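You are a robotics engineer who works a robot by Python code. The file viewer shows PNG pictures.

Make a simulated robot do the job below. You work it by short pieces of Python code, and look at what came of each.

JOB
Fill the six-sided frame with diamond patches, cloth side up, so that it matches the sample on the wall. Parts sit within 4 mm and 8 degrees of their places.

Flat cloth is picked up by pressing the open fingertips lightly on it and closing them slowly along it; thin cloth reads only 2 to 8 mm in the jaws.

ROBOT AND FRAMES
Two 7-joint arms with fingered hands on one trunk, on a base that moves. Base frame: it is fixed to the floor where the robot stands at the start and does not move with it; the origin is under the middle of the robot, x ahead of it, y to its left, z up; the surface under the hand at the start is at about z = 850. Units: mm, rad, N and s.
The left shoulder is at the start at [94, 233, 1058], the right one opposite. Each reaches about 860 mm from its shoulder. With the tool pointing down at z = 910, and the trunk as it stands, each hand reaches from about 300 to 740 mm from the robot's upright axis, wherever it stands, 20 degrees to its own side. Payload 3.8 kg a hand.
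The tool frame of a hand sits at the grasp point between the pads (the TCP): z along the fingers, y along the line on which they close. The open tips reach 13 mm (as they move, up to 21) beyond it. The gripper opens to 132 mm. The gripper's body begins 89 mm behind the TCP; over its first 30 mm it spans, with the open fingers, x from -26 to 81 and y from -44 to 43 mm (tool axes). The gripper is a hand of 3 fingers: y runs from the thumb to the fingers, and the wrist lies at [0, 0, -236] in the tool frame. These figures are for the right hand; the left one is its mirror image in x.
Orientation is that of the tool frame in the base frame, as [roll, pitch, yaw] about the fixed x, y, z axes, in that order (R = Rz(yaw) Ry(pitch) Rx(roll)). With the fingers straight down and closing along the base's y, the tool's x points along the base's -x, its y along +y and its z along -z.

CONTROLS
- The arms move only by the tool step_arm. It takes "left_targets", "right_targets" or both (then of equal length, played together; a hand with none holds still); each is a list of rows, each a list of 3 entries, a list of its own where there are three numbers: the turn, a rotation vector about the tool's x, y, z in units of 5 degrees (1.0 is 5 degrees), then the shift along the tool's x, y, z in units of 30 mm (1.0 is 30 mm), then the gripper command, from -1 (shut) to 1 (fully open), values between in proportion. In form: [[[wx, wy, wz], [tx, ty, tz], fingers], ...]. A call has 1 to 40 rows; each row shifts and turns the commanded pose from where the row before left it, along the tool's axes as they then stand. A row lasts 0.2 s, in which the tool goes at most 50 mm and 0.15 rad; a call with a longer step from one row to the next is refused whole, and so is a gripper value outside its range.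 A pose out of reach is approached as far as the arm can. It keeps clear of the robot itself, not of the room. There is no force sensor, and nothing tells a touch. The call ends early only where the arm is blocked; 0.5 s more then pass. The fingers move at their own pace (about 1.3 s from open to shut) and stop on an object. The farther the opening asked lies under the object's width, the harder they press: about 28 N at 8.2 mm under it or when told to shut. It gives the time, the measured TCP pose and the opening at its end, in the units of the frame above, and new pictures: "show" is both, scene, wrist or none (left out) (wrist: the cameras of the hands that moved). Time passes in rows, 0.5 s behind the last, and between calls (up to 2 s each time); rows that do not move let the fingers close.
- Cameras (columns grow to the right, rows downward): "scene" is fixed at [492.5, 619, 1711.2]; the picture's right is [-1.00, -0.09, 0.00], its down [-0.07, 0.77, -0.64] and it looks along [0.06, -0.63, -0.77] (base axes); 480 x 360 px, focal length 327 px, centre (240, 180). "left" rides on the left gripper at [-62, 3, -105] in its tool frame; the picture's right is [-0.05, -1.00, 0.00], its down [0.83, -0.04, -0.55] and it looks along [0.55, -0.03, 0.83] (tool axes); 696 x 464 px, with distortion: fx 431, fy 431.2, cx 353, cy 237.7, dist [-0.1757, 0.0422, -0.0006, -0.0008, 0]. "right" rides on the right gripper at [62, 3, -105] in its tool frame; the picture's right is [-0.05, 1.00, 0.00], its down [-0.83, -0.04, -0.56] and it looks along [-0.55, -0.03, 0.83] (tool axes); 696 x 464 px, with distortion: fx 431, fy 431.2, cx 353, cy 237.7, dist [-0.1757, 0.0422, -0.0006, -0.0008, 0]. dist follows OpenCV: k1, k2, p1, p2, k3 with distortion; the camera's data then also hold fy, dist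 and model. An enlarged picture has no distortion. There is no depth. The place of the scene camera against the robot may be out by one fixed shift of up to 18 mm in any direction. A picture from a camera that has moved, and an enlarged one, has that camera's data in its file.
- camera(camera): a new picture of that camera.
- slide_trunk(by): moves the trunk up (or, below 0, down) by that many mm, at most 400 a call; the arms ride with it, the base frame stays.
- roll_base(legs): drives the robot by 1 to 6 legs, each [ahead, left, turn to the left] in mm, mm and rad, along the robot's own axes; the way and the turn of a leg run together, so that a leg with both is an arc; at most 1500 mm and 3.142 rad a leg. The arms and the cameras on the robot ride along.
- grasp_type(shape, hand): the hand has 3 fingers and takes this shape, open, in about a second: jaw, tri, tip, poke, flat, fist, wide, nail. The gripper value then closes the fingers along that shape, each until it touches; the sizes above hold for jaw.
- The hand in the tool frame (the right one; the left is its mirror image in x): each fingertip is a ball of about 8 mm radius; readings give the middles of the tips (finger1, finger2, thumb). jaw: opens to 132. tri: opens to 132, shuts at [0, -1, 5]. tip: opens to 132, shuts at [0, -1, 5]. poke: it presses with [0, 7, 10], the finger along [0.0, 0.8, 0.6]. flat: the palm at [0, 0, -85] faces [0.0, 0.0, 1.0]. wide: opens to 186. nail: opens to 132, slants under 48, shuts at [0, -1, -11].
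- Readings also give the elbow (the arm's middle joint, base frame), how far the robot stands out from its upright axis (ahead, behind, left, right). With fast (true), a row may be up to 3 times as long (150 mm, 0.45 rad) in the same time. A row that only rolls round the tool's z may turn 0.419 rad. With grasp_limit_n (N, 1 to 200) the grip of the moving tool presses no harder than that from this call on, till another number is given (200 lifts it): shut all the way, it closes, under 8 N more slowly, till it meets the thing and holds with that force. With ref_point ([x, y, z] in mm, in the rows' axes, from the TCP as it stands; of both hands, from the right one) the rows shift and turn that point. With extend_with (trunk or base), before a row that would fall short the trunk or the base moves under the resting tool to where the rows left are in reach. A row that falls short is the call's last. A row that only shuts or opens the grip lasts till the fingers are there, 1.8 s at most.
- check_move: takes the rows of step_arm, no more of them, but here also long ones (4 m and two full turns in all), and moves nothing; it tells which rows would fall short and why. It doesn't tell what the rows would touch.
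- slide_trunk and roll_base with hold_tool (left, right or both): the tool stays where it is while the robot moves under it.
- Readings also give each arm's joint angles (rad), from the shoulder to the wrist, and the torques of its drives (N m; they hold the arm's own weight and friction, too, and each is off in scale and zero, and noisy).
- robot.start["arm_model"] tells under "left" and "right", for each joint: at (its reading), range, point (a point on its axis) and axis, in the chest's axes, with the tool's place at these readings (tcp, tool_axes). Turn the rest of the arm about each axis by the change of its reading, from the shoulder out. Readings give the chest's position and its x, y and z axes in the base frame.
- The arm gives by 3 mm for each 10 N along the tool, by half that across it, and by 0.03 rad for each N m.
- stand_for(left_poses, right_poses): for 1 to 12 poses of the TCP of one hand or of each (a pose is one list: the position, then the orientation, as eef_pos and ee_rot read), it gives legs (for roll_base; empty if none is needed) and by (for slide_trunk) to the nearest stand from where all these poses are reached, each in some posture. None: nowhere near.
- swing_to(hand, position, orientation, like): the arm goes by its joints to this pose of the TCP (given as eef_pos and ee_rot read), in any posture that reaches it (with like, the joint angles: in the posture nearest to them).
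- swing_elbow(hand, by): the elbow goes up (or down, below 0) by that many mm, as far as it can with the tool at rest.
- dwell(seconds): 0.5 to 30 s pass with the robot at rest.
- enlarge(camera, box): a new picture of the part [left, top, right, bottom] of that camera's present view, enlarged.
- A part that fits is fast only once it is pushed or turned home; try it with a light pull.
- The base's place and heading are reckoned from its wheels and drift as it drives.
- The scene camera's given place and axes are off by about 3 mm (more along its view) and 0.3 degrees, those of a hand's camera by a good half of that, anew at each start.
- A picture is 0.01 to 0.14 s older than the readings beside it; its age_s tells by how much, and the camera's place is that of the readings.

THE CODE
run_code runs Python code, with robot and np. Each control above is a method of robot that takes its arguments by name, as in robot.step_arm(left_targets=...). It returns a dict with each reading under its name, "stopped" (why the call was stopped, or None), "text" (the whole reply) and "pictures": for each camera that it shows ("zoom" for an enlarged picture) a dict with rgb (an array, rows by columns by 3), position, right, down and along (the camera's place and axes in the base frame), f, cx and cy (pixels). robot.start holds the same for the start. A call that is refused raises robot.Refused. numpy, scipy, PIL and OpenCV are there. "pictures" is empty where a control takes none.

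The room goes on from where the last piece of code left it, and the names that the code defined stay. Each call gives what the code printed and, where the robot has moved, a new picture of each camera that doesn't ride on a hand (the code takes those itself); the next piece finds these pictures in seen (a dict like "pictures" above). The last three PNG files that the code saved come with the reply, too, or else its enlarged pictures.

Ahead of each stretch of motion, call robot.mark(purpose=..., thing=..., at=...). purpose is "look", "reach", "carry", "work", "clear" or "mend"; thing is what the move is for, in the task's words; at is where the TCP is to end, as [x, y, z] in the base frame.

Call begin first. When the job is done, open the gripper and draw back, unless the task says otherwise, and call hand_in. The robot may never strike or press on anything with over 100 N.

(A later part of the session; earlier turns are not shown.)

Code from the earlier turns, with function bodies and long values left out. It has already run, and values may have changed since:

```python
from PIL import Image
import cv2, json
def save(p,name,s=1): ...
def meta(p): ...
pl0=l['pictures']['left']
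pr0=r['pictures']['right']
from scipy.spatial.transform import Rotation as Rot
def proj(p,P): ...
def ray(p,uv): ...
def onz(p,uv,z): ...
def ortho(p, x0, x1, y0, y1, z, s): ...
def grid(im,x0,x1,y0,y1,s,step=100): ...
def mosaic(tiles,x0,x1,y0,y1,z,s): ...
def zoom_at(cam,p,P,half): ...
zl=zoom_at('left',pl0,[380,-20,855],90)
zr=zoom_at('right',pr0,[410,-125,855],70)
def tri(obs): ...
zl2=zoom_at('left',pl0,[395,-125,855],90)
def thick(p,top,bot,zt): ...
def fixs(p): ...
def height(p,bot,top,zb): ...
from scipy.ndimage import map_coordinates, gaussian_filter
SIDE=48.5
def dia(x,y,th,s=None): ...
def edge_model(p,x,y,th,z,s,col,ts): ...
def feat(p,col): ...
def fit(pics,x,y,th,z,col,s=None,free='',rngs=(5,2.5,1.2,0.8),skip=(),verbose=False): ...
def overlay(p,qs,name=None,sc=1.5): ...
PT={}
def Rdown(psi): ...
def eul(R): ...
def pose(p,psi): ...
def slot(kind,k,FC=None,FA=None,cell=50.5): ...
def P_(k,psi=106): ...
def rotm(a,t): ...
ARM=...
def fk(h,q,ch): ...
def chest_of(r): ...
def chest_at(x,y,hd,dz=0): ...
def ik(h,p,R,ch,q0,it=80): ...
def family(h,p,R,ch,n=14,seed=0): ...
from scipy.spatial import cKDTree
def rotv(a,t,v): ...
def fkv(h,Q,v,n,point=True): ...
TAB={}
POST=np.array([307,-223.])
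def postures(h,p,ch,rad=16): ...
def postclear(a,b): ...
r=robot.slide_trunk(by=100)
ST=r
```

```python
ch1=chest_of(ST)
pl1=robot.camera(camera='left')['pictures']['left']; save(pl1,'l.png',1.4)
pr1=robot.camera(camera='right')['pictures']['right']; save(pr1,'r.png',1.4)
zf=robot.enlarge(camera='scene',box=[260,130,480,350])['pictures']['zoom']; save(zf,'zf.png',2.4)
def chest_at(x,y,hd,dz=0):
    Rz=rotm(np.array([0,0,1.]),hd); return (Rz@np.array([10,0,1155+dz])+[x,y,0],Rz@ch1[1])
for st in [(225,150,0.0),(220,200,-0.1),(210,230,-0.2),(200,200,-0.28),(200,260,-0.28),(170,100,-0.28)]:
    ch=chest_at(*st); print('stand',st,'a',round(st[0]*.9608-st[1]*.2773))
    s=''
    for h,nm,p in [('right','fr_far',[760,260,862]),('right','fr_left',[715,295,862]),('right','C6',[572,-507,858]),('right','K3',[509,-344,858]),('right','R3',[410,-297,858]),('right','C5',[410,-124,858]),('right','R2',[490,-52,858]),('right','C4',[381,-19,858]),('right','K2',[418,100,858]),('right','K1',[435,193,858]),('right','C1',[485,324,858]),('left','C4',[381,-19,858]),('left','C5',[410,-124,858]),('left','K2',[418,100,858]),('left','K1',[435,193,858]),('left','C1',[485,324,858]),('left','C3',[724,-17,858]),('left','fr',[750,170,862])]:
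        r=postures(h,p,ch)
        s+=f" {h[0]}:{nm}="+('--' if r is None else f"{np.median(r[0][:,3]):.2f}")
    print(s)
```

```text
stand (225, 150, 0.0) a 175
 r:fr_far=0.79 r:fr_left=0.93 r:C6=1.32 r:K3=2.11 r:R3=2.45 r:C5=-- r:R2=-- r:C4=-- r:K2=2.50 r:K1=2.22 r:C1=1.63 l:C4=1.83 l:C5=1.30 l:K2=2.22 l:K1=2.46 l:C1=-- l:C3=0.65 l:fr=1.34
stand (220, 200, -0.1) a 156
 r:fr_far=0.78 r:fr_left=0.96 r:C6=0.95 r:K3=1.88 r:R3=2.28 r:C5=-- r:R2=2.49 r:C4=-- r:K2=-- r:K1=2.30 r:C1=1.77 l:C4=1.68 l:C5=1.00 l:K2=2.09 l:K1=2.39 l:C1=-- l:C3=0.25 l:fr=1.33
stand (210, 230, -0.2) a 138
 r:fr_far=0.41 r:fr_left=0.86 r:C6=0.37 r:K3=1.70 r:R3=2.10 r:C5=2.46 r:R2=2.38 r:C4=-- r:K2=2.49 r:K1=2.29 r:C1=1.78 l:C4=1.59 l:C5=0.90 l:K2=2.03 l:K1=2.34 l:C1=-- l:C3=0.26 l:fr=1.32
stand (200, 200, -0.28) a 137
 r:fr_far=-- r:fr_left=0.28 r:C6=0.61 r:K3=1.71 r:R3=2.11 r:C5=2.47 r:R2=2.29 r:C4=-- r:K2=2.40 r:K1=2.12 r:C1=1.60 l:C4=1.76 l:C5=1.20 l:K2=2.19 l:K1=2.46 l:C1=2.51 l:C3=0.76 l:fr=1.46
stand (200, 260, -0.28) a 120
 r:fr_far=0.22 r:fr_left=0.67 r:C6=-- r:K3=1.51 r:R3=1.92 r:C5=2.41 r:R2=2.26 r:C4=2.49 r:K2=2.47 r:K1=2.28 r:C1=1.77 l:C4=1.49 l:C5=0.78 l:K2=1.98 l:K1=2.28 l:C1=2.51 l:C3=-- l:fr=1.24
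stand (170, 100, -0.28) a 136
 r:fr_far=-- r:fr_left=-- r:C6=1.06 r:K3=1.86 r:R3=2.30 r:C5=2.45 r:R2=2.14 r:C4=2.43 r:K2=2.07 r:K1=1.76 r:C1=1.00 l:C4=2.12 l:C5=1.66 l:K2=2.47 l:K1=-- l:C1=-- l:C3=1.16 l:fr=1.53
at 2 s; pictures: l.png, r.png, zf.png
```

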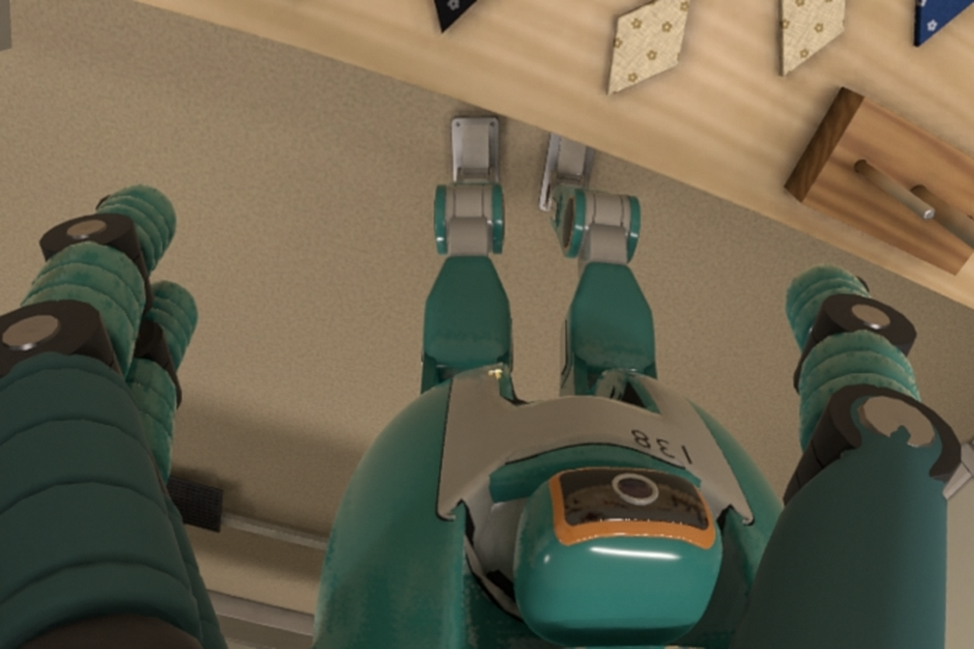

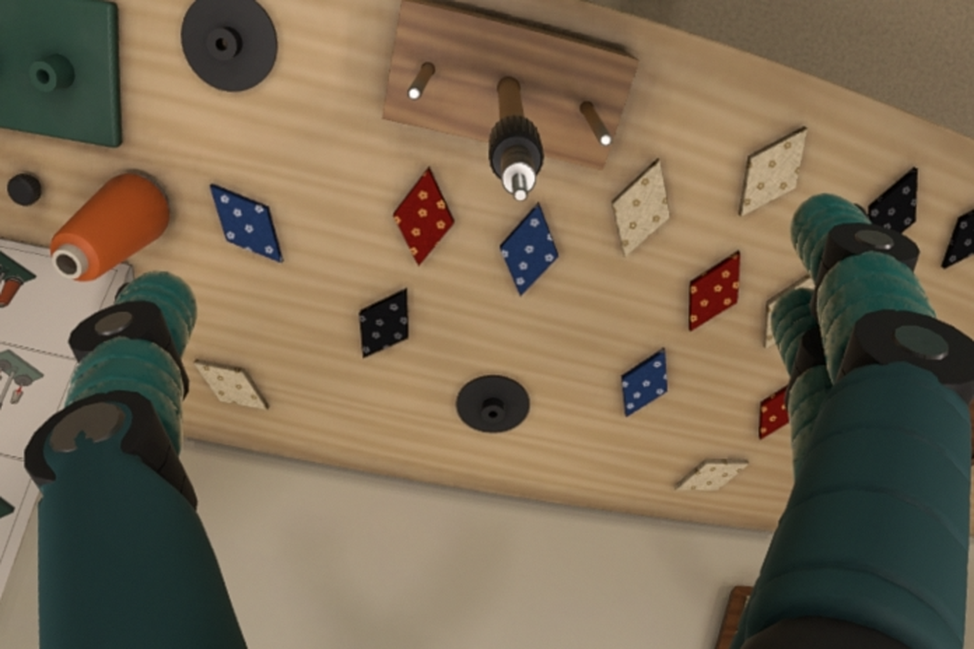

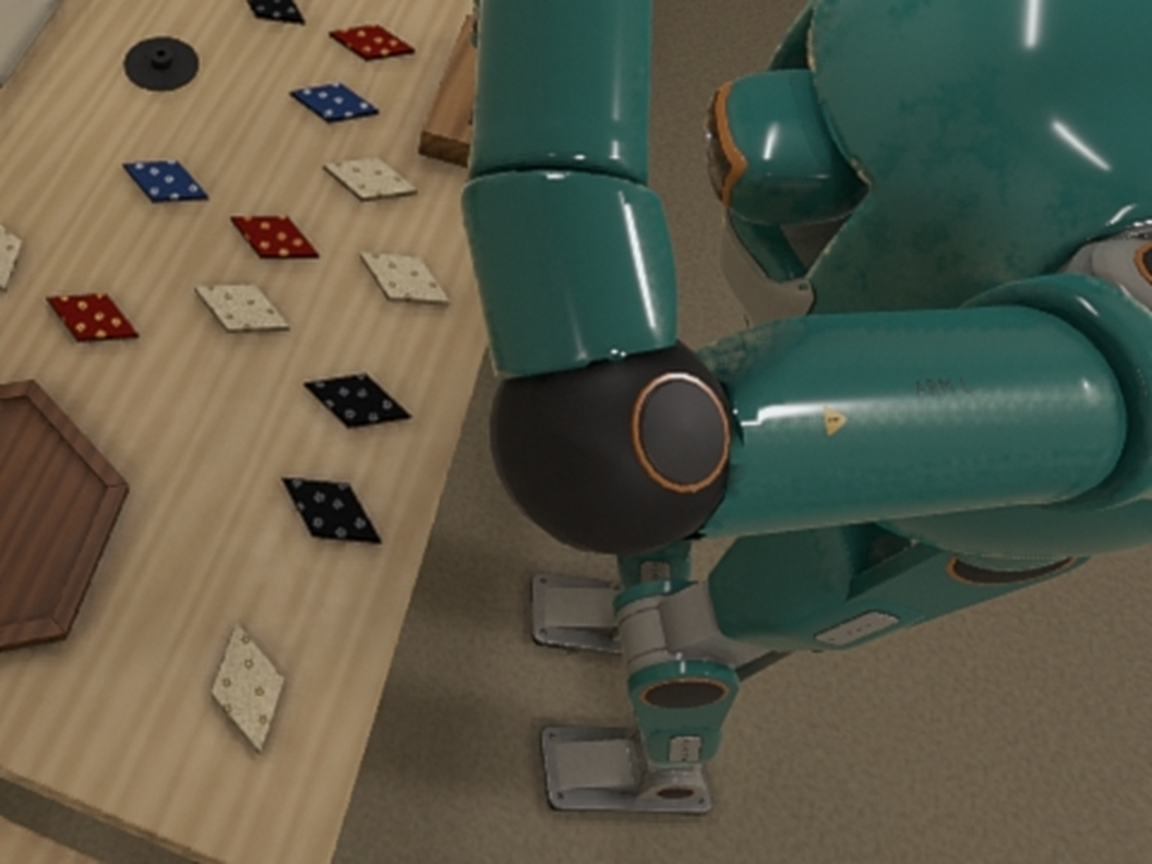

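```python
from scipy.spatial.transform import Slerp
def meas(r,h): return np.array(r[h+'_eef_pos'],float),Rot.from_euler('xyz',r[h+'_ee_rot']).as_matrix()
def psi_of(R): return np.degrees(np.arctan2(R[1,1],R[0,1]))
CMD={h:list(meas(ST,h)) for h in ('left','right')}; GR={'left':132.,'right':132.}
def gcmd(w): return float(np.clip(w/66-1,-1,1))
def rows_from(h,poses,start=None):
    p,R=start or CMD[h]; rows=[]
    for p2,R2,w in poses:
        rows.append([(Rot.from_matrix(R.T@R2).as_rotvec()/np.radians(5)).tolist(),(R.T@(p2-p)/30).tolist(),gcmd(w)]); p,R=p2,R2
    return rows
def path(h,way,psi=None,w=None,v=42,v0=14,v1=10,rnd=40,turn=(0.05,0.95),Rend=None,wat=0.0,psi0=None):
    # rounded polyline through way, eased speed; yaw goes (unwrapped) to psi on the way
    p0,R0=CMD[h]; P=np.array([p0]+[np.array(x,float) for x in way]); pts=[P[0]]
    for i in range(1,len(P)-1):
        a,b,c=P[i-1],P[i],P[i+1]; d1=min(rnd,np.linalg.norm(b-a)*(0.5 if i>1 else 0.8)); d2=min(rnd*2,np.linalg.norm(c-b)*0.5)
        if i==len(P)-2: d1=min(rnd*2,np.linalg.norm(b-a)*0.5); d2=min(rnd,np.linalg.norm(c-b)*0.8)
        s=b+(a-b)/np.linalg.norm(a-b)*d1; e=b+(c-b)/np.linalg.norm(c-b)*d2
        for t in np.linspace(0,1,12): pts.append((1-t)**2*s+2*t*(1-t)*b+t*t*e)
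    pts.append(P[-1]); pts=np.array(pts); S=np.r_[0,np.cumsum(np.linalg.norm(np.diff(pts,axis=0),axis=1))]; Lh=max(S[-1],1e-6)
    a0=psi_of(R0); ref=PSI[h] if psi0 is None else psi0; a0+=360*round((ref-a0)/360); a1=a0 if psi is None else psi
    E0=Rot.from_matrix(R0@Rdown(a0).T).as_rotvec(); E1=E0 if (psi is None and Rend is None) else (np.zeros(3) if Rend is None else Rot.from_matrix(Rend@Rdown(a1).T).as_rotvec())
    g=np.linspace(0,Lh,400); u=np.clip((g/Lh-turn[0])/(turn[1]-turn[0]),0,1)
    vv=np.minimum(v,np.minimum(np.sqrt(v0**2+2*12*np.maximum(g-v0/2,0)),np.sqrt(v1**2+2*9*np.maximum(Lh-g-v1/2,0))))
    dt=np.maximum(np.diff(g)/vv[1:],np.diff(u)*(abs(np.radians(a1-a0))+np.linalg.norm(E1-E0))/0.14); T=np.r_[0,np.cumsum(dt)]; n=max(1,int(np.ceil(T[-1]-1e-6)))
    out=[]; w=GR[h] if w is None else w
    for k in range(1,n+1):
        s=np.interp(T[-1]*k/n,T,g); uu=np.interp(s,g,u)
        out.append((np.array([np.interp(s,S,pts[:,j]) for j in range(3)]),Rot.from_rotvec(E0+(E1-E0)*uu).as_matrix()@Rdown(a0+(a1-a0)*uu),w if s/Lh>=wat else GR[h]))
    return out
PSI={'left':90.,'right':90.}
LOG=[]
def go(show=None,limit=None,**hp):
    global ST
    n=max(len(v) for v in hp.values()); kw={}
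    for h,ps in hp.items():
        ps=ps+[ps[-1]]*(n-len(ps)); kw[h+'_targets']=rows_from(h,ps)
    if show: kw['show']=show
    if limit: kw['grasp_limit_n']=limit
    r=robot.step_arm(**kw); ST=r
    for h,ps in hp.items():
        for _,R,_ in ps:
            a=psi_of(R); PSI[h]=a+360*round((PSI[h]-a)/360)
        CMD[h]=[ps[-1][0],ps[-1][1]]; GR[h]=ps[-1][2]; p,R=meas(r,h)
        print(h,'n',n,'pos',p,'err',(p-CMD[h][0]).round(1),'rot err',np.degrees(Rot.from_matrix(R@CMD[h][1].T).as_rotvec()).round(2),'psi',round(PSI[h],1),'w',r[h+'_grip_width'],'tips',r[h+'_fingertips'],'q',r[h+'_joint angles'],'elbow',r[h+'_elbow'])
    if r['stopped']: print('STOPPED',r['stopped'])
    return r
def chk(**hp):
    n=max(len(v) for v in hp.values())
    r=robot.check_move(**{h+'_targets':rows_from(h,ps+[ps[-1]]*(n-len(ps))) for h,ps in hp.items()}); print(n,'rows:',r['text']); return r
def grasp_xy(q,psi,sh=6.0):
    # TCP over the patch, shifted toward the middle of the edge that the two fingers take
    R=Rdown(psi); V=dia(q[0],q[1],q[2]); M=(V+np.roll(V,-1,0))/2-q[:2]; m=M[np.argmax(M@R[:2,1])]
    return q[:2]+R[:2,0]*np.sign(m@R[:2,0])*sh
def near_psi(q,psi):
    c=[np.degrees(q[2])+s+180*k for s in (60,-60) for k in range(-3,4)]; return min(c,key=lambda a:abs(a-psi))
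ps=near_psi(PT['C5'],105); g=grasp_xy(PT['C5'],ps); print(ps,g)
pp=path('left',[[g[0],g[1],985],[g[0],g[1],915]],psi=ps,w=58)
r=chk(left=pp); print([k for k in r])
```

```text
104.95691695542482 [ 404.42410144 -125.6534024 ]
11 rows: every row is in reach
left fingertips at the last pose, as now bent (base frame): [[397.0, -53.0, 912.0], [374.0, -59.0, 911.0], [424.0, -200.0, 913.0]]
['stopped', 'text', 'every row is in reach', 'left fingertips at the last pose, as now bent (base frame)', 'pictures']
at 2 s; pictures: scene
```

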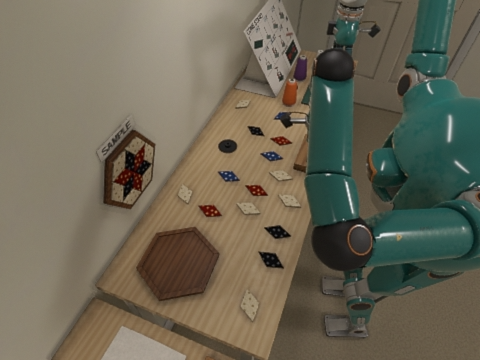

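```python
zl1=zoom_at('left',pl1,[380,-20,855],90)
robot.mark(purpose='reach',thing='cream diamond patch',at=[float(g[0]),float(g[1]),915])
r=go(left=pp)
def shot(h): return robot.camera(camera=h)['pictures'][h]
def zoom_pts(h,p,P,m=25):
    uv=proj(p,np.array(P,float)); H,W=p['rgb'].shape[:2]
    l,t=np.nanmin(uv,0)-m; rr,b=np.nanmax(uv,0)+m
    l=max(l,0);t=max(t,0);rr=min(rr,W);b=min(b,H)
    return robot.enlarge(camera=h,box=[int(l),int(t),int(rr),int(b)])['pictures']['zoom']
def zoom_q(h,p,q,m=25): return zoom_pts(h,p,np.c_[dia(*q[:3]),np.full(4,q[3])],m)
p=shot('left'); z=zoom_q('left',p,PT['C5']); V1=dict(C5=(p,z))
q,e=fit(z,*PT['C5'][:4],'c',free='z'); print(q,np.degrees(q[2]),e)
q2,e=fit(z,*PT['C5'][:4],'c',free='s'); print(q2,np.degrees(q2[2]),e)
save(p,'l.png',1.4); overlay(z,[q],'o.png')
```

```text
left n 11 pos [ 403.2 -127.9  916.6] err [-1.2 -2.2  1.6] rot err [-0.1  -0.44 -0.26] psi 105.0 w 57.8 tips [[-12.6, 35.6, 5.2], [12.3, 35.6, 4.8], [0.0, -37.4, 3.3]] q [1.92, 0.284, -1.408, 1.454, -1.499, 1.449, 0.248] elbow [369.9, 168.4, 1184.8]
[ 4.10023158e+02 -1.21720403e+02 -2.65040323e-01  8.58729008e+02
  4.85000000e+01] -15.185691890073842 (0.05, 117)
[ 4.08841462e+02 -1.22023666e+02 -2.65019930e-01  8.55000000e+02
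  4.96015417e+01] -15.18452348041851 (0.05, 117)
at 4 s; pictures: scene, l.png, o.png
```

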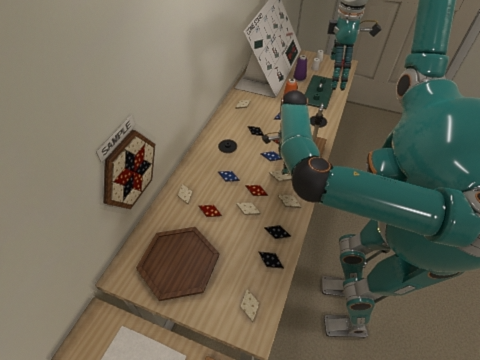

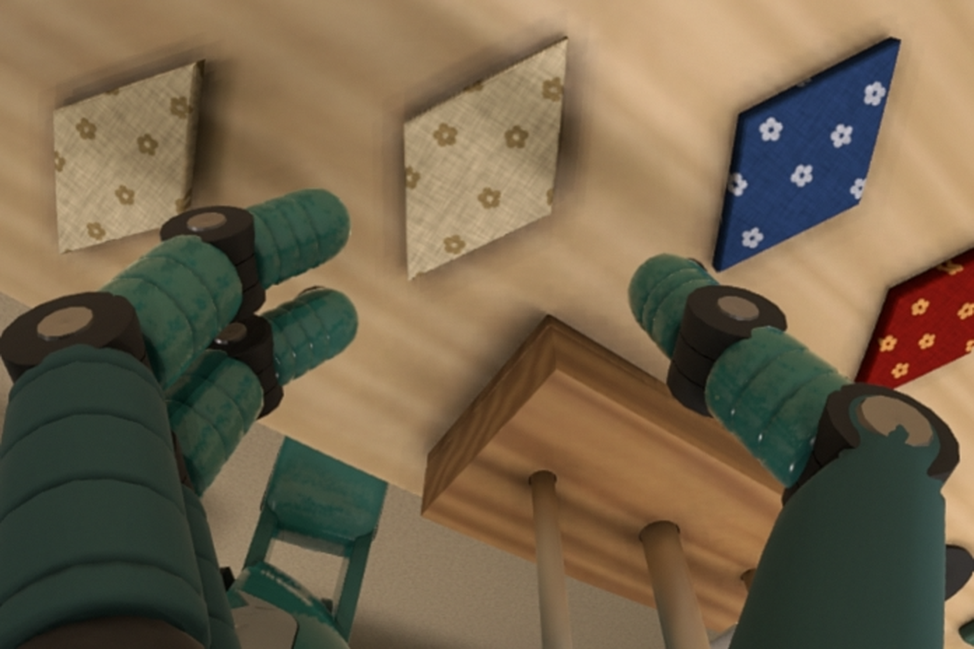

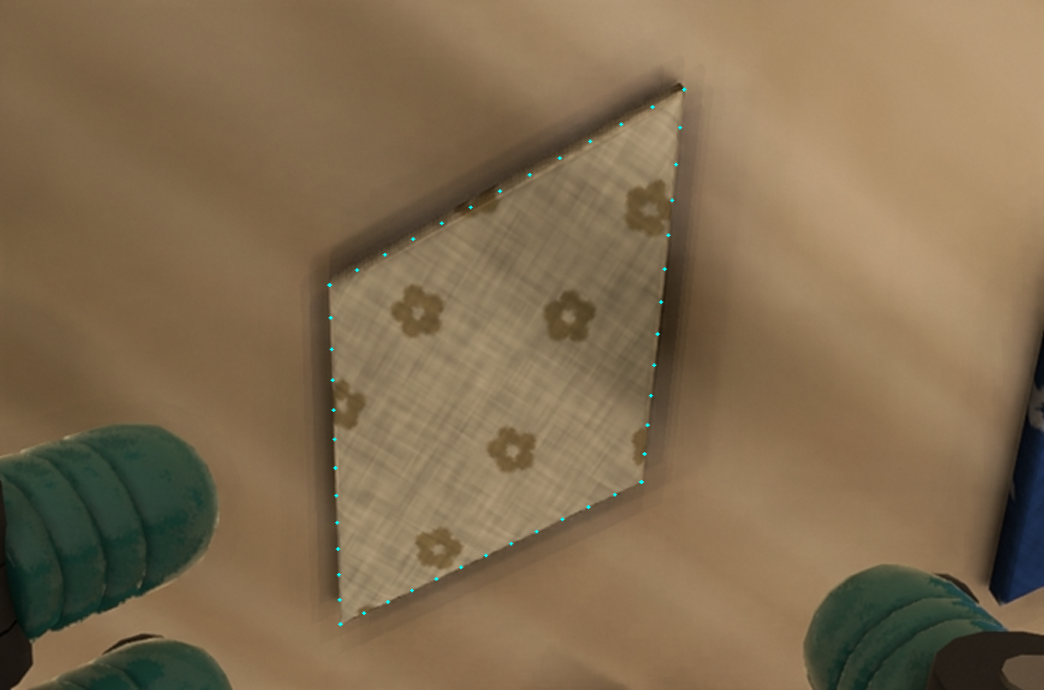

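```python
z4=zoom_q('left',p,PT['C4']); z5=z
def align(pa,pb,q,zz,mode=cv2.MOTION_AFFINE,s=6,shr=0.9):
    Bx=(q[0]-50,q[0]+50,q[1]-50,q[1]+50)
    a,ma=ortho(pa,*Bx,zz,s); b,mb=ortho(pb,*Bx,zz,s)
    def hp(i):
        g=np.log(i.astype(np.float32)[...,2]+8); return gaussian_filter(g,1.2)-gaussian_filter(g,10)
    V=dia(q[0],q[1],q[2],SIDE*shr); m=np.zeros(a.shape[:2],np.uint8); cv2.fillPoly(m,[np.round(np.c_[(Bx[3]-V[:,1])*s,(Bx[1]-V[:,0])*s]).astype(np.int32)],1)
    m&=cv2.erode((ma&mb).astype(np.uint8),np.ones((21,21)))
    A,Bb=hp(a),hp(b); res=cv2.matchTemplate(Bb,(A*m)[50:-50,50:-50],cv2.TM_CCORR); _,_,_,loc=cv2.minMaxLoc(res)
    Wm=np.array([[1,0,loc[0]-50],[0,1,loc[1]-50]],np.float32)
    cc,Wm=cv2.findTransformECC(A,Bb,Wm,mode,(3,200,1e-6),m,1)
    c=np.array([300,300,1.]); d=(Wm@c-c[:2])/s
    return round(cc,2),'scale',np.sqrt(np.linalg.det(Wm[:,:2])).round(4),'shift xy',(-d[::-1]).round(2)
q4,e=fit(z4,*PT['C4'][:4],'c',free='s'); print(q4,e)
for zz in (853,855,857,859):
    print(zz,'C4 low/start',align(z4,zl,q4,zz),'low/high',align(z4,zl1,q4,zz)); print('     C5',align(z5,zl2,q2,zz),'L/R',align(z5,zr,q2,zz))
for nm,pp_,k in (('zl',zl,'C4'),('zl1',zl1,'C4'),('z4',z4,'C4'),('zr',zr,'C5'),('z5',z5,'C5')):
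    print(nm,[ (zz,fit(pp_,*PT[k][:3],zz,'c',free='s')[0][4].round(2)) for zz in (853,856,859)])
```

```text
[ 3.80399292e+02 -1.75118562e+01 -5.60776360e-01  8.55000000e+02
  5.08049949e+01] (0.27, 75)
853 C4 low/start (0.89, 'scale', np.float32(0.9893), 'shift xy', array([ 2.16, -5.35])) low/high (0.9, 'scale', np.float32(0.985), 'shift xy', array([ 5.64, -4.97]))
     C5 (0.8, 'scale', np.float32(0.9895), 'shift xy', array([ 1.64, -3.74])) L/R (0.96, 'scale', np.float32(0.9699), 'shift xy', array([ 4.52, -2.49]))
855 C4 low/start (0.91, 'scale', np.float32(0.9912), 'shift xy', array([ 1.49, -3.61])) low/high (0.92, 'scale', np.float32(0.9899), 'shift xy', array([ 4.9, -3.4]))
     C5 (0.9, 'scale', np.float32(0.9884), 'shift xy', array([ 1.11, -2.58])) L/R (0.96, 'scale', np.float32(0.9755), 'shift xy', array([ 2.82, -3.27]))
857 C4 low/start (0.93, 'scale', np.float32(0.9938), 'shift xy', array([ 0.8 , -1.89])) low/high (0.93, 'scale', np.float32(0.996), 'shift xy', array([ 4.14, -1.81]))
     C5 (0.93, 'scale', np.float32(0.9912), 'shift xy', array([ 0.57, -1.4 ])) L/R (0.91, 'scale', np.float32(0.9742), 'shift xy', array([ 1.06, -4.11]))
859 C4 low/start (0.94, 'scale', np.float32(0.9994), 'shift xy', array([ 0.11, -0.14])) low/high (0.92, 'scale', np.float32(1.0034), 'shift xy', array([ 3.37, -0.21]))
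     C5 (0.93, 'scale', np.float32(0.9965), 'shift xy', array([ 0.03, -0.21])) L/R (0.88, 'scale', np.float32(0.9778), 'shift xy', array([-0.63, -4.9 ]))
zl [(853, np.float64(49.15)), (856, np.float64(48.67)), (859, np.float64(48.18))]
zl1 [(853, np.float64(49.31)), (856, np.float64(48.94)), (859, np.float64(48.57))]
z4 [(853, np.float64(51.4)), (856, np.float64(50.51)), (859, np.float64(49.58))]
zr [(853, np.float64(49.07)), (856, np.float64(48.65)), (859, np.float64(48.22))]
z5 [(853, np.float64(50.19)), (856, np.float64(49.31)), (859, np.float64(48.41))]
at 4 s; pictures: 070_zoom.png
```

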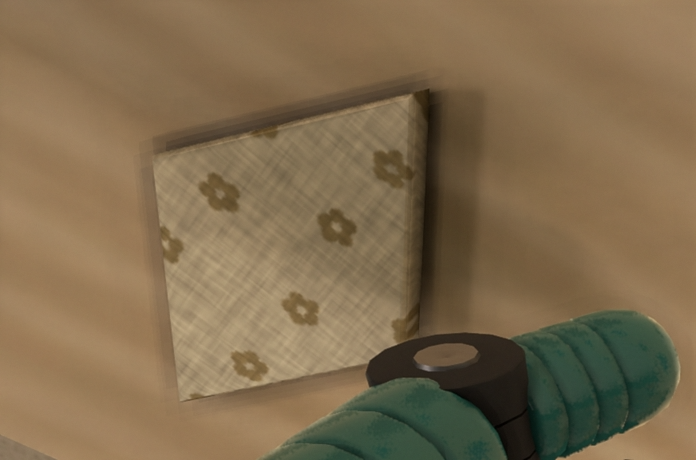

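```python
SIDE=48.2
def tipzooms(h,r,p):
    P,R=meas(r,h); out=[]
    for t in r[h+'_fingertips']:
        c=P+R@np.array(t); uv=proj(p,c); out.append((robot.enlarge(camera=h,box=[int(uv[0]-66),int(uv[1]-44),int(uv[0]+66),int(uv[1]+44)])['pictures']['zoom'],np.array(t),P,R))
    return out
def draw_ball(z,c,rad=8,im=None,colr=(255,0,0)):
    im=z['rgb'].copy() if im is None else im; d=c-z['position']; D=np.linalg.norm(d); d=d/D; u=np.cross(d,[1,0,0]); u/=np.linalg.norm(u); v=np.cross(d,u); a=np.arcsin(rad/D)
    for t in np.linspace(0,2*np.pi,48):
        uv=proj(z,z['position']+100*(d*np.cos(a)+np.sin(a)*(u*np.cos(t)+v*np.sin(t)))); cv2.circle(im,(int(uv[0]),int(uv[1])),2,colr,-1)
    return im
TZl=tipzooms('left',ST,p); prn=shot('right'); TZr=tipzooms('right',ST,prn)
ims=[cv2.resize(draw_ball(z,P+R@t),(522,345)) for z,t,P,R in TZl+TZr]
Image.fromarray(np.vstack([np.hstack(ims[:3]),np.hstack(ims[3:])])).save('tips.png')
P,R=meas(ST,'left'); print(R.T@(p['position']-P), R.T@p['right'],R.T@p['down'],R.T@p['along'])
P,R=meas(ST,'right'); print(R.T@(prn['position']-P), R.T@prn['right'],R.T@prn['down'],R.T@prn['along']); print(ST['text'])
```

```text
[ -62.37077098    3.61041574 -105.57964684] [-5.25147333e-02 -9.98622725e-01 -6.44809926e-04] [ 0.83075019 -0.04333375 -0.55507671] [ 0.55428575 -0.02969253  0.83185245]
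[  61.99183186    4.46883266 -105.46929562] [-0.05179135  0.99866909 -0.00103874] [-0.83112957 -0.04367511 -0.55430029] [-0.5536508  -0.02790309  0.83229956]
time_s: 4.5
left_eef_pos: [403.2, -127.9, 916.6]
left_ee_rot: [-3.138, 0.007, -2.885]
left_grip_width: 57.8
left_shape: jaw
left_fingertips: [[-12.6, 35.6, 5.2], [12.3, 35.6, 4.8], [0.0, -37.4, 3.3]]
left_joint angles: [1.92, 0.284, -1.408, 1.454, -1.499, 1.449, 0.248]
left_joint torques: [14.67, 5.57, 6.71, -0.59, 0.08, -0.09, -0.02]
left_elbow: [369.9, 168.4, 1184.8]
right_eef_pos: [289.0, -235.5, 1195.3]
right_ee_rot: [-3.14, 0.001, -3.141]
right_grip_width: 132.0
right_shape: jaw
right_fingertips: [[12.2, 74.0, 5.1], [-11.8, 73.5, 5.3], [-0.5, -75.7, 3.4]]
right_joint angles: [0.421, 2.562, 0.386, 2.028, -0.476, 1.508, 2.246]
right_joint torques: [4.27, 3.93, 2.86, -4.69, 0.02, -0.04, -0.08]
right_elbow: [48.4, -411.0, 1424.9]
left joints allow a turn about the tool's z of: [3.142, -2.793]
trunk travel left (down, up): [-450.0, 32.0]
robot x, y, heading: [0.2, -3.2, -0.004]
stands out: [489.0, 280.0, 308.0, 488.0]
chest position: [8.5, 1.1, 1154.4]
chest axes: [[0.9649, 0.0, -0.2624], [0.0, 1.0, 0.0], [0.2624, 0.0, 0.9649]]
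at 4 s; pictures: tips.png
```

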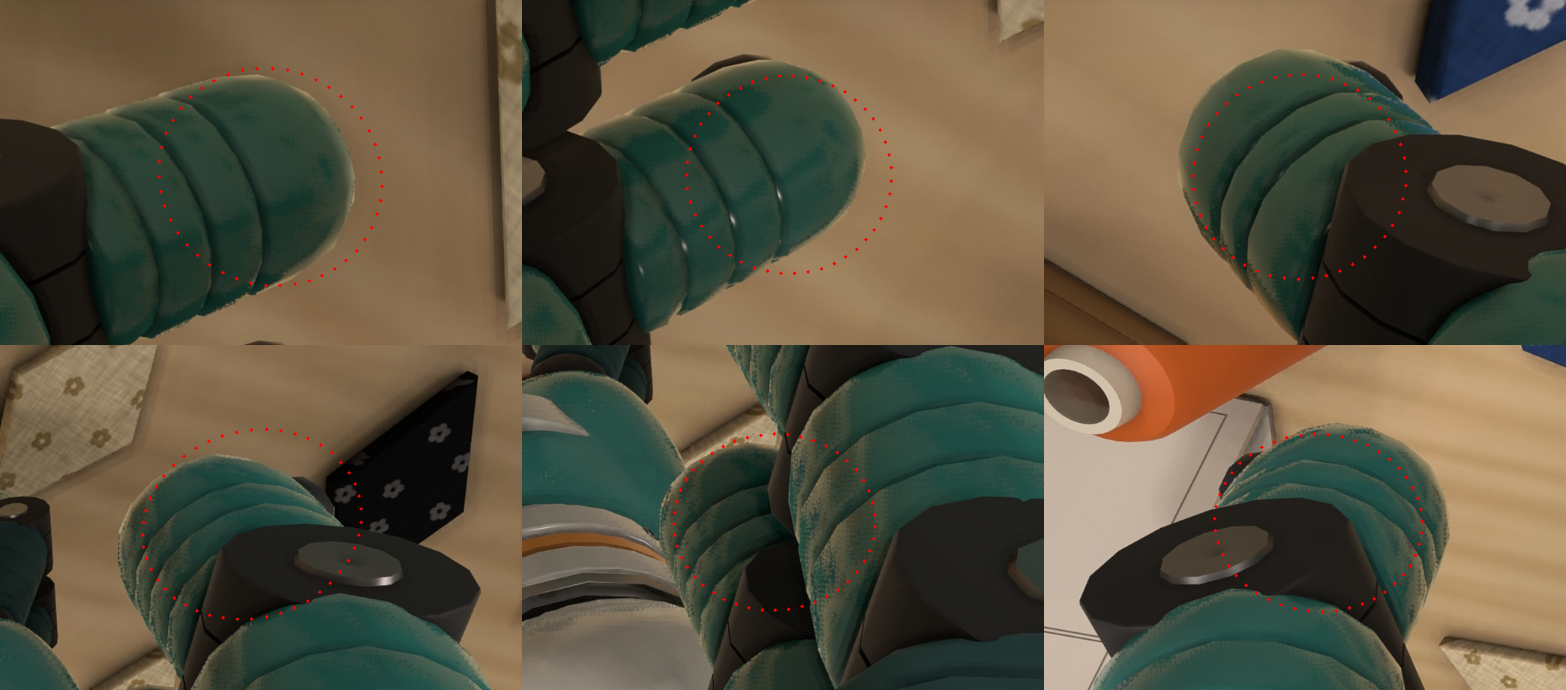

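```python
for nm,x in (('pl0',pl0),('zl',zl),('pl1',pl1),('zl1',zl1),('p',p),('z5',z5),('z4',z4),('pr0',pr0),('pr1',pr1),('prn',prn)): print(nm,x['position'],x['right'],x['down'],x['along'],x['f'],x['cx'],x['cy'],x['rgb'].shape)
for nm,x in (('pl0',pl0),('zl',zl),('pl1',pl1),('zl1',zl1)):
    print(nm,fit(x,*PT['C4'][:3],859,'c'))
for nm,x in (('p',p),('z5',z5),('pr0',pr0),('zr',zr),('pr1',pr1),('prn',prn)):
    print(nm,fit(x,*PT['C5'][:3],859,'c'))
for k in ('R3','K3','R2'):
    for nm,x in (('pr0',pr0),('pr1',pr1),('prn',prn)): print(k,nm,fit(x,*PT[k][:3],859,k[0].lower())[0][:2])
for i in range(3): Image.fromarray(TZl[i][0]['rgb']).save(f't{i}.png')
```

```text
pl0 [ 425.    79.9 1156.6] [ 5.230e-02 -9.987e-01  5.000e-04] [-0.8308 -0.0432  0.5549] [-0.5541 -0.0294 -0.8319] 431.0 353.0 237.7 (464, 696, 3)
zl [ 425.    79.9 1156.6] [ 5.230e-02 -9.987e-01  5.000e-04] [-0.8308 -0.0432  0.5549] [-0.5541 -0.0294 -0.8319] 1351.9 -143.2 834.4 (460, 696, 3)
pl1 [ 428.2   80.2 1253.9] [ 0.0547 -0.9985 -0.0019] [-0.8269 -0.0464  0.5603] [-0.5596 -0.029  -0.8283] 431.0 353.0 237.7 (464, 696, 3)
zl1 [ 428.2   80.2 1253.9] [ 0.0547 -0.9985 -0.0019] [-0.8269 -0.0464  0.5603] [-0.5596 -0.029  -0.8283] 1384.4 -43.2 842.5 (460, 696, 3)
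p [ 461.8 -108.4 1022.6] [ 0.3042 -0.9526  0.0046] [-0.7968 -0.2518  0.5494] [-0.5222 -0.1708 -0.8356] 431.0 353.0 237.7 (464, 696, 3)
z5 [ 461.8 -108.4 1022.6] [ 0.3042 -0.9526  0.0046] [-0.7968 -0.2518  0.5494] [-0.5222 -0.1708 -0.8356] 840.2 347.6 488.2 (460, 696, 3)
z4 [ 461.8 -108.4 1022.6] [ 0.3042 -0.9526  0.0046] [-0.7968 -0.2518  0.5494] [-0.5222 -0.1708 -0.8356] 898.8 895.5 529.9 (460, 696, 3)
pr0 [ 225.9 -232.2 1199.6] [0.0514 0.9987 0.    ] [ 0.8302 -0.0428  0.5558] [ 0.555  -0.0286 -0.8313] 431.0 353.0 237.7 (464, 696, 3)
pr1 [ 228.1 -231.6 1298.8] [ 4.980e-02  9.988e-01 -9.000e-04] [ 0.8331 -0.041   0.5516] [ 0.5509 -0.0282 -0.8341] 431.0 353.0 237.7 (464, 696, 3)
prn [ 226.9 -230.9 1300.7] [ 5.120e-02  9.987e-01 -5.000e-04] [ 0.8306 -0.0423  0.5552] [ 0.5545 -0.0289 -0.8317] 431.0 353.0 237.7 (464, 696, 3)
pl0 (array([ 3.81197791e+02, -1.77819592e+01, -5.37668634e-01,  8.59000000e+02,
        4.82000000e+01]), (0.05, 111))
zl (array([ 3.81537322e+02, -1.79575401e+01, -5.32618745e-01,  8.59000000e+02,
        4.82000000e+01]), (0.05, 110))
pl1 (array([ 3.84321981e+02, -1.78614898e+01, -5.40253427e-01,  8.59000000e+02,
        4.82000000e+01]), (0.08, 91))
zl1 (array([ 3.84556498e+02, -1.78898760e+01, -5.38840755e-01,  8.59000000e+02,
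        4.82000000e+01]), (0.12, 102))
p (array([ 4.10112877e+02, -1.21658369e+02, -2.63921527e-01,  8.59000000e+02,
        4.82000000e+01]), (0.08, 116))
z5 (array([ 4.10009675e+02, -1.21686338e+02, -2.65121285e-01,  8.59000000e+02,
        4.82000000e+01]), (0.08, 112))
pr0 (array([ 4.08530156e+02, -1.27006950e+02, -2.62943876e-01,  8.59000000e+02,
        4.82000000e+01]), (0.16, 96))
zr (array([ 4.08528797e+02, -1.27119686e+02, -2.66463760e-01,  8.59000000e+02,
        4.82000000e+01]), (0.06, 110))
pr1 (array([ 4.09828395e+02, -1.24969711e+02, -2.61571866e-01,  8.59000000e+02,
        4.82000000e+01]), (0.13, 100))
prn (array([ 4.10314315e+02, -1.25241724e+02, -2.73898080e-01,  8.59000000e+02,
        4.82000000e+01]), (0.09, 105))
R3 pr0 [ 409.0123023  -297.85521737]
R3 pr1 [ 411.31782023 -297.61341202]
R3 prn [ 411.06434071 -297.53652838]
K3 pr0 [ 506.48095567 -343.30451045]
K3 pr1 [ 508.4903949 -342.6261039]
K3 prn [ 508.42864584 -343.17064793]
R2 pr0 [487.76320952 -56.38765549]
R2 pr1 [490.4963064  -54.60663884]
R2 prn [625.56152814 -15.07621373]
at 4 s; pictures: t0.png, t1.png, t2.png
```

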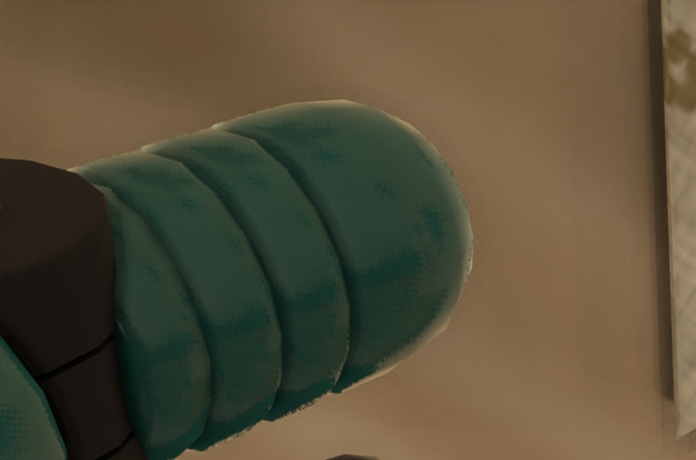

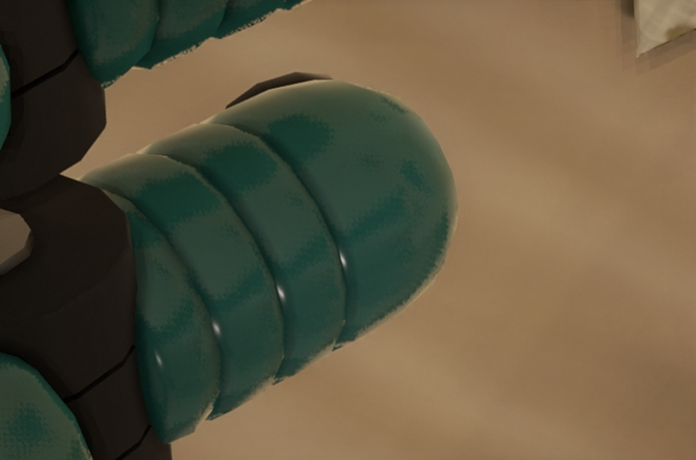

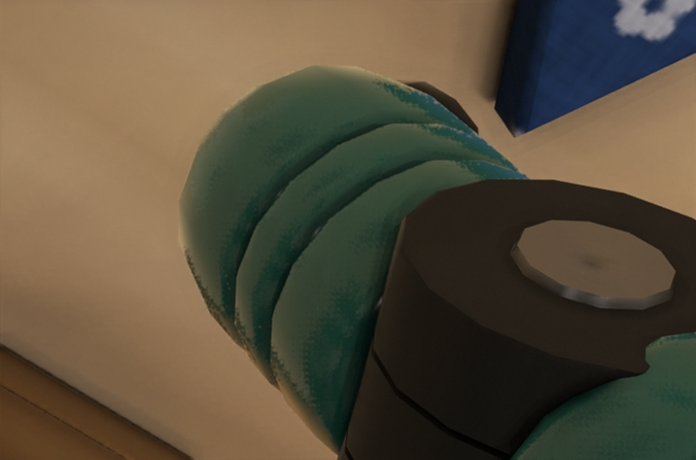

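```python
# mend my copy of the commanded poses (the command kept the start's orientation)
pa,Ra=np.array([364.3,78.9,1151.0]),Rot.from_euler('xyz',[3.14,-0.006,-3.138]).as_matrix()
pb,Rb=np.array([362.5,77.7,1152.7]),Rdown(90)
CMD['left']=[pb+Rb@Ra.T@(CMD['left'][0]-pa),Rb@Ra.T@CMD['left'][1]]
CMD['right']=[np.array([288.9,-235.8,1195.]),Rdown(90)]
P,R=meas(ST,'left'); print(CMD['left'][0],P-CMD['left'][0],np.degrees(Rot.from_matrix(R@CMD['left'][1].T).as_rotvec()))
def orth(M): u,_,vt=np.linalg.svd(M); return u@vt
EXT={'left':[np.array([-62.,3,-105]),orth(np.array([[-0.0523,-0.9986,0],[0.8308,-0.0434,-0.555],[0.5543,-0.029,0.8318]]).T)],
     'right':[np.array([62.,3,-105]),orth(np.array([[-0.0523,0.9986,0],[-0.8308,-0.0434,-0.555],[-0.5543,-0.029,0.8318]]).T)]}
EXT['left'][0]=EXT['left'][0]+[0.5,-1.6,0]
def tool_of(h,p):
    Rc=orth(np.c_[p['right'],p['down'],p['along']]); R=Rc@EXT[h][1].T; return p['position']-R@EXT[h][0],R
def grasp_goal(q,psi,depth):
    ps=near_psi(q,psi); g=grasp_xy(q,ps)+0.8*Rdown(ps)[:2,1]; return np.array([g[0],g[1],q[3]+depth]),ps
def servo(h,pic,goal,psi):
    # commanded pose that brings the tool (as this picture has it) to goal
    P,R=tool_of(h,pic); dR=Rdown(psi)@R.T
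    return CMD[h][0]+goal-P,dR@CMD[h][1]
def line(h,pt,Rt,w=None,steps=(0.3,0.6,0.82,0.95,1.0),lead=0.6):
    # to pt/Rt; the sideways part and the turn are done within the first 'lead' of the height
    p0,R0=CMD[h]; rv=Rot.from_matrix(Rt@R0.T).as_rotvec(); out=[]
    for s in steps:
        u=min(1,s/lead); out.append((np.r_[p0[:2]+(pt-p0)[:2]*u,p0[2]+(pt-p0)[2]*s],Rot.from_rotvec(rv*u).as_matrix()@R0,GR[h] if w is None else w))
    return out
q,e=fit(z5,*PT['C5'][:3],859,'c',free='z'); print(q,e,tool_of('left',z5)[0])
goal,ps=grasp_goal(q,105,8.0); pt,Rt=servo('left',z5,goal,ps); print(goal,ps,pt)
robot.mark(purpose='reach',thing='cream diamond patch',at=goal.tolist())
r=go(left=line('left',pt,Rt)); print(r['left_joint torques'])
p=shot('left'); z=zoom_q('left',p,q,60); q,e=fit(z,*q[:4],'c',free='z'); P,R=tool_of('left',z)
print(q,e,'in tool',R.T@(np.r_[q[:2],q[3]]-P),'psi-th',psi_of(R)-np.degrees(q[2])); overlay(z,[q],'o.png')
```

```text
[ 403.30423707 -127.3714573   917.26688936] [-0.10423707 -0.5285427  -0.66688936] [-0.00572469 -0.09648671 -0.05033138]
[ 4.10346953e+02 -1.21635782e+02 -2.64983408e-01  8.59753114e+02
  4.82000000e+01] (0.05, 117) [ 403.4974076  -125.62021385  917.17949936]
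[ 404.34188905 -122.39683886  867.75311421] 104.81756906195007 [ 404.14871852 -124.14808232  867.8405042 ]
left n 5 pos [ 403.9 -122.9  867.3] err [-0.2  1.2 -0.5] rot err [-0.35 -0.19 -0.09] psi 104.9 w 57.8 tips [[-12.6, 35.6, 5.2], [12.3, 35.6, 4.8], [0.0, -37.4, 3.3]] q [1.843, 0.262, -1.466, 1.436, -1.56, 1.384, 0.237] elbow [372.0, 169.3, 1156.2]
[16.33, 4.79, 6.0, 0.08, 0.09, -0.08, 0.04]
[ 4.10781075e+02 -1.22500863e+02 -2.66043793e-01  8.58291570e+02
  4.82000000e+01] (0.07, 110) in tool [-5.13684847 -1.51468224  8.7342912 ] psi-th 119.77599125469324
at 6 s; pictures: scene, o.png
```

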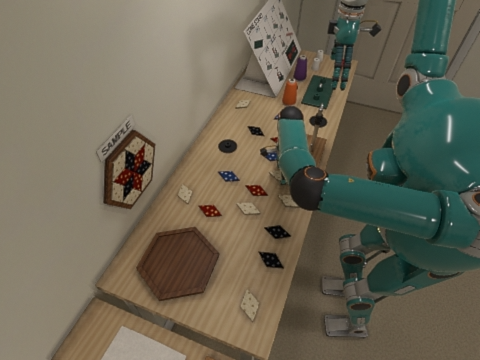

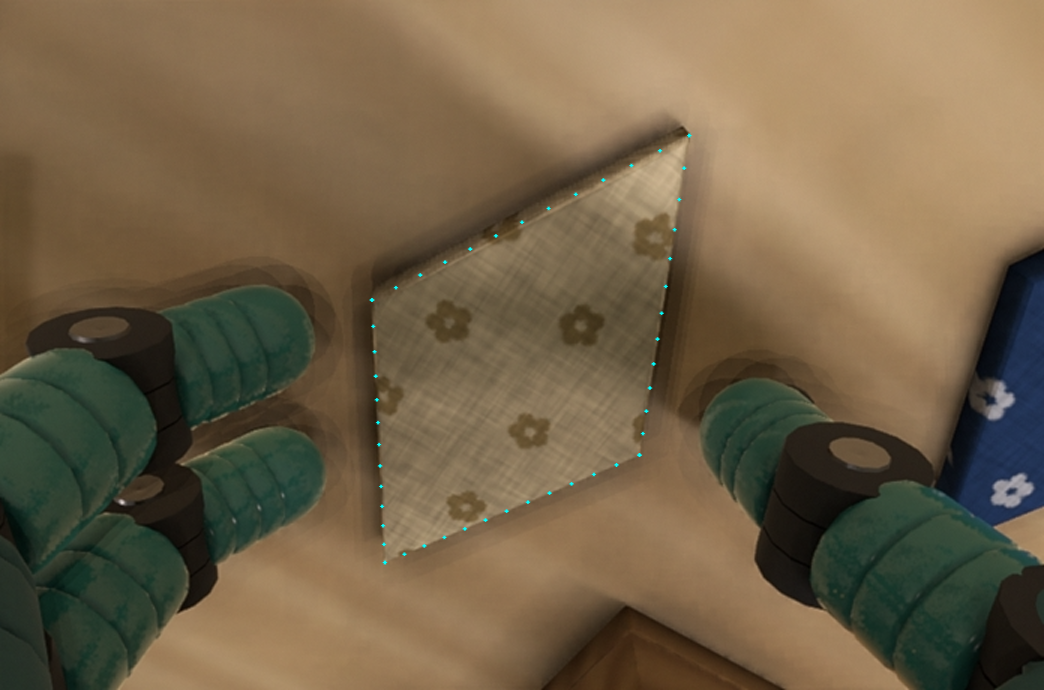

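```python
zA=z; qA=q.copy(); inA=R.T@(np.r_[q[:2],q[3]]-P)
p0,R0=CMD['left']
r=go(left=[(p0+[0,0,-2.2],R0,58),(p0+[0,0,-3.6],R0,58)]); print(r['left_joint torques'])
p=shot('left'); z=zoom_q('left',p,q,60); q,e=fit(z,*q[:4],'c',free='z'); P,R=tool_of('left',z)
print(q,e,'in tool',R.T@(np.r_[q[:2],q[3]]-P),'psi-th',psi_of(R)-np.degrees(q[2])); overlay(z,[q],'o.png')
```

```text
left n 2 pos [ 404.4 -122.1  864.9] err [0.3 2.  0.7] rot err [-0.35 -0.19 -0.09] psi 104.9 w 57.8 tips [[-12.6, 35.6, 5.2], [12.3, 35.6, 4.8], [0.0, -37.4, 3.3]] q [1.84, 0.262, -1.47, 1.438, -1.564, 1.379, 0.239] elbow [368.4, 170.0, 1156.5]
[15.16, 4.28, 5.68, -0.06, 0.05, -0.01, -0.05]
[ 4.10638122e+02 -1.21568028e+02 -2.64686493e-01  8.57443287e+02
  4.82000000e+01] (0.06, 111) in tool [-5.49564653 -1.92402447  6.67907254] psi-th 119.76998943548693
at 6 s; pictures: scene, o.png
```

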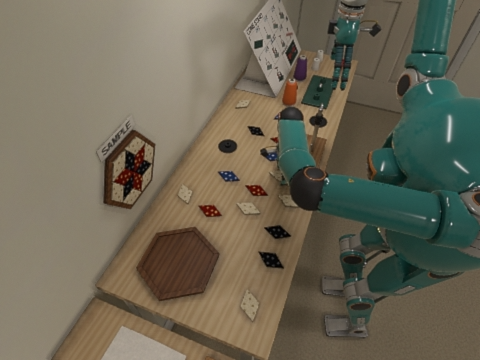

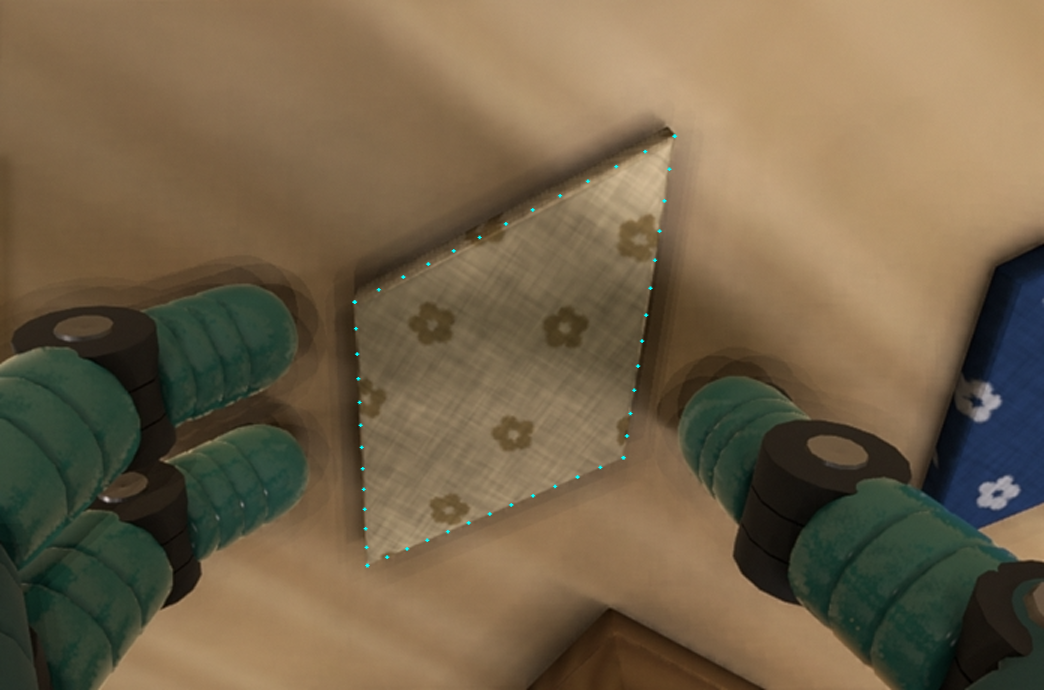

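```python
p0,R0=CMD['left']
robot.mark(purpose='reach',thing='cream diamond patch',at=(p0+[0,0,1.6]).tolist())
r=go(left=[(p0+[0,0,1.6],R0,58),(p0+[0,0,1.6],R0,0)],limit=8); print(r['left_joint torques'])
p=shot('left'); z=zoom_q('left',p,q,60); q,e=fit(z,*q[:4],'c',free='z'); P,R=tool_of('left',z)
print(q,e,'in tool',R.T@(np.r_[q[:2],q[3]]-P),'psi-th',psi_of(R)-np.degrees(q[2])); overlay(z,[q],'o.png')
```

```text
left n 2 pos [ 406.5 -123.7  865.4] err [ 2.4  0.4 -0.4] rot err [-0.35 -0.19 -0.09] psi 104.9 w 38.8 tips [[-12.1, 27.1, 4.7], [11.0, 26.6, 5.3], [0.0, -26.8, 3.9]] q [1.841, 0.26, -1.468, 1.431, -1.562, 1.381, 0.234] elbow [373.2, 167.8, 1157.7]
[15.86, 5.53, 5.87, 0.38, 0.16, 0.03, 0.06]
[ 4.10181859e+02 -1.21724711e+02 -2.64713934e-01  8.58553233e+02
  4.82000000e+01] (0.09, 99) in tool [-4.59023123 -1.45286548  6.34586144] psi-th 119.73206534263107
at 8 s; pictures: scene, o.png
```

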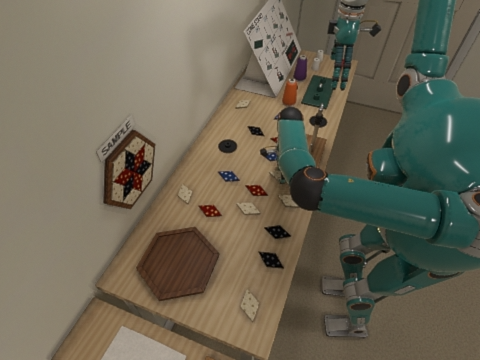

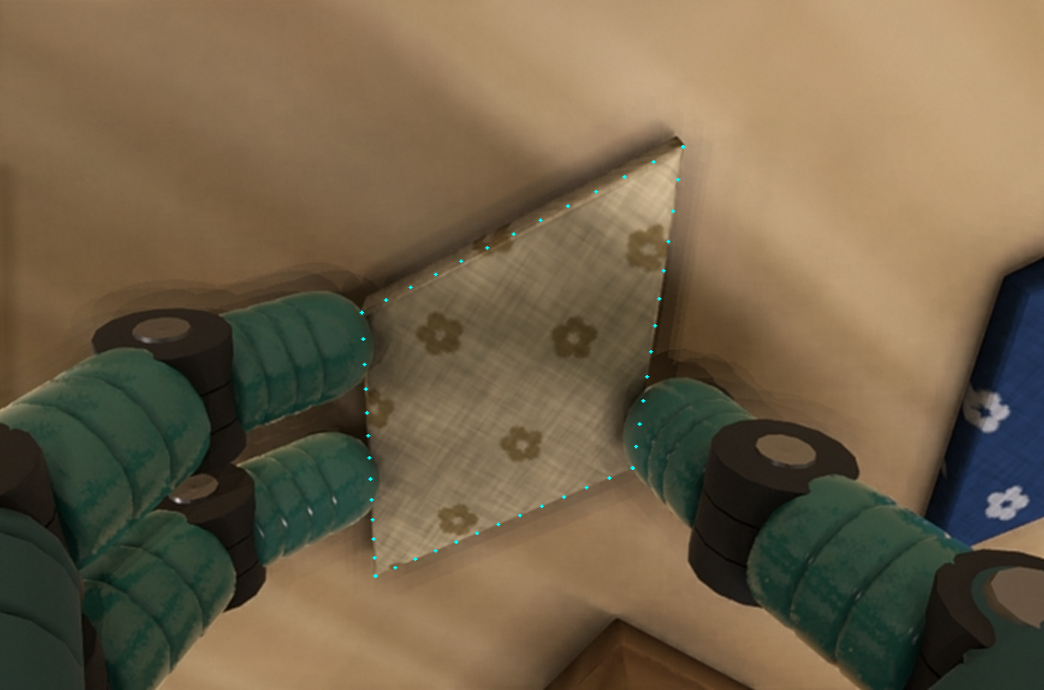

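```python
p0,R0=CMD['left']
robot.mark(purpose='carry',thing='cream diamond patch',at=(p0+[0,0,45]).tolist())
r=go(left=[(p0+[0,0,d],R0,0) for d in (5,14,28,45)])
P0,R0_=P,R; it=R.T@(np.r_[q[:2],q[3]]-P)
p=shot('left'); P,R=tool_of('left',p); c=P+R@it; q=np.array([c[0],c[1],q[2],c[2],SIDE])
z=zoom_q('left',p,q,60); q,e=fit(z,*q[:4],'c',free='z')
print(q,e,'in tool',R.T@(np.r_[q[:2],q[3]]-P),'psi-th',psi_of(R)-np.degrees(q[2])); overlay(z,[q],'o.png')
```

```text
left n 4 pos [ 403.7 -123.9  911.1] err [-0.4  0.2  0.3] rot err [-0.35 -0.19 -0.09] psi 104.9 w 17.0 tips [[-11.6, 16.7, 4.4], [12.6, 16.5, 4.8], [-0.2, -18.7, 4.0]] q [1.904, 0.29, -1.414, 1.457, -1.504, 1.442, 0.243] elbow [368.8, 169.2, 1180.4]
[ 4.07874124e+02 -1.20022235e+02 -2.57319640e-01  9.08192478e+02
  4.82000000e+01] (0.09, 39) in tool [-4.9760585   2.13473729  2.29134142] psi-th 119.33680694790458
at 10 s; pictures: scene, o.png
```

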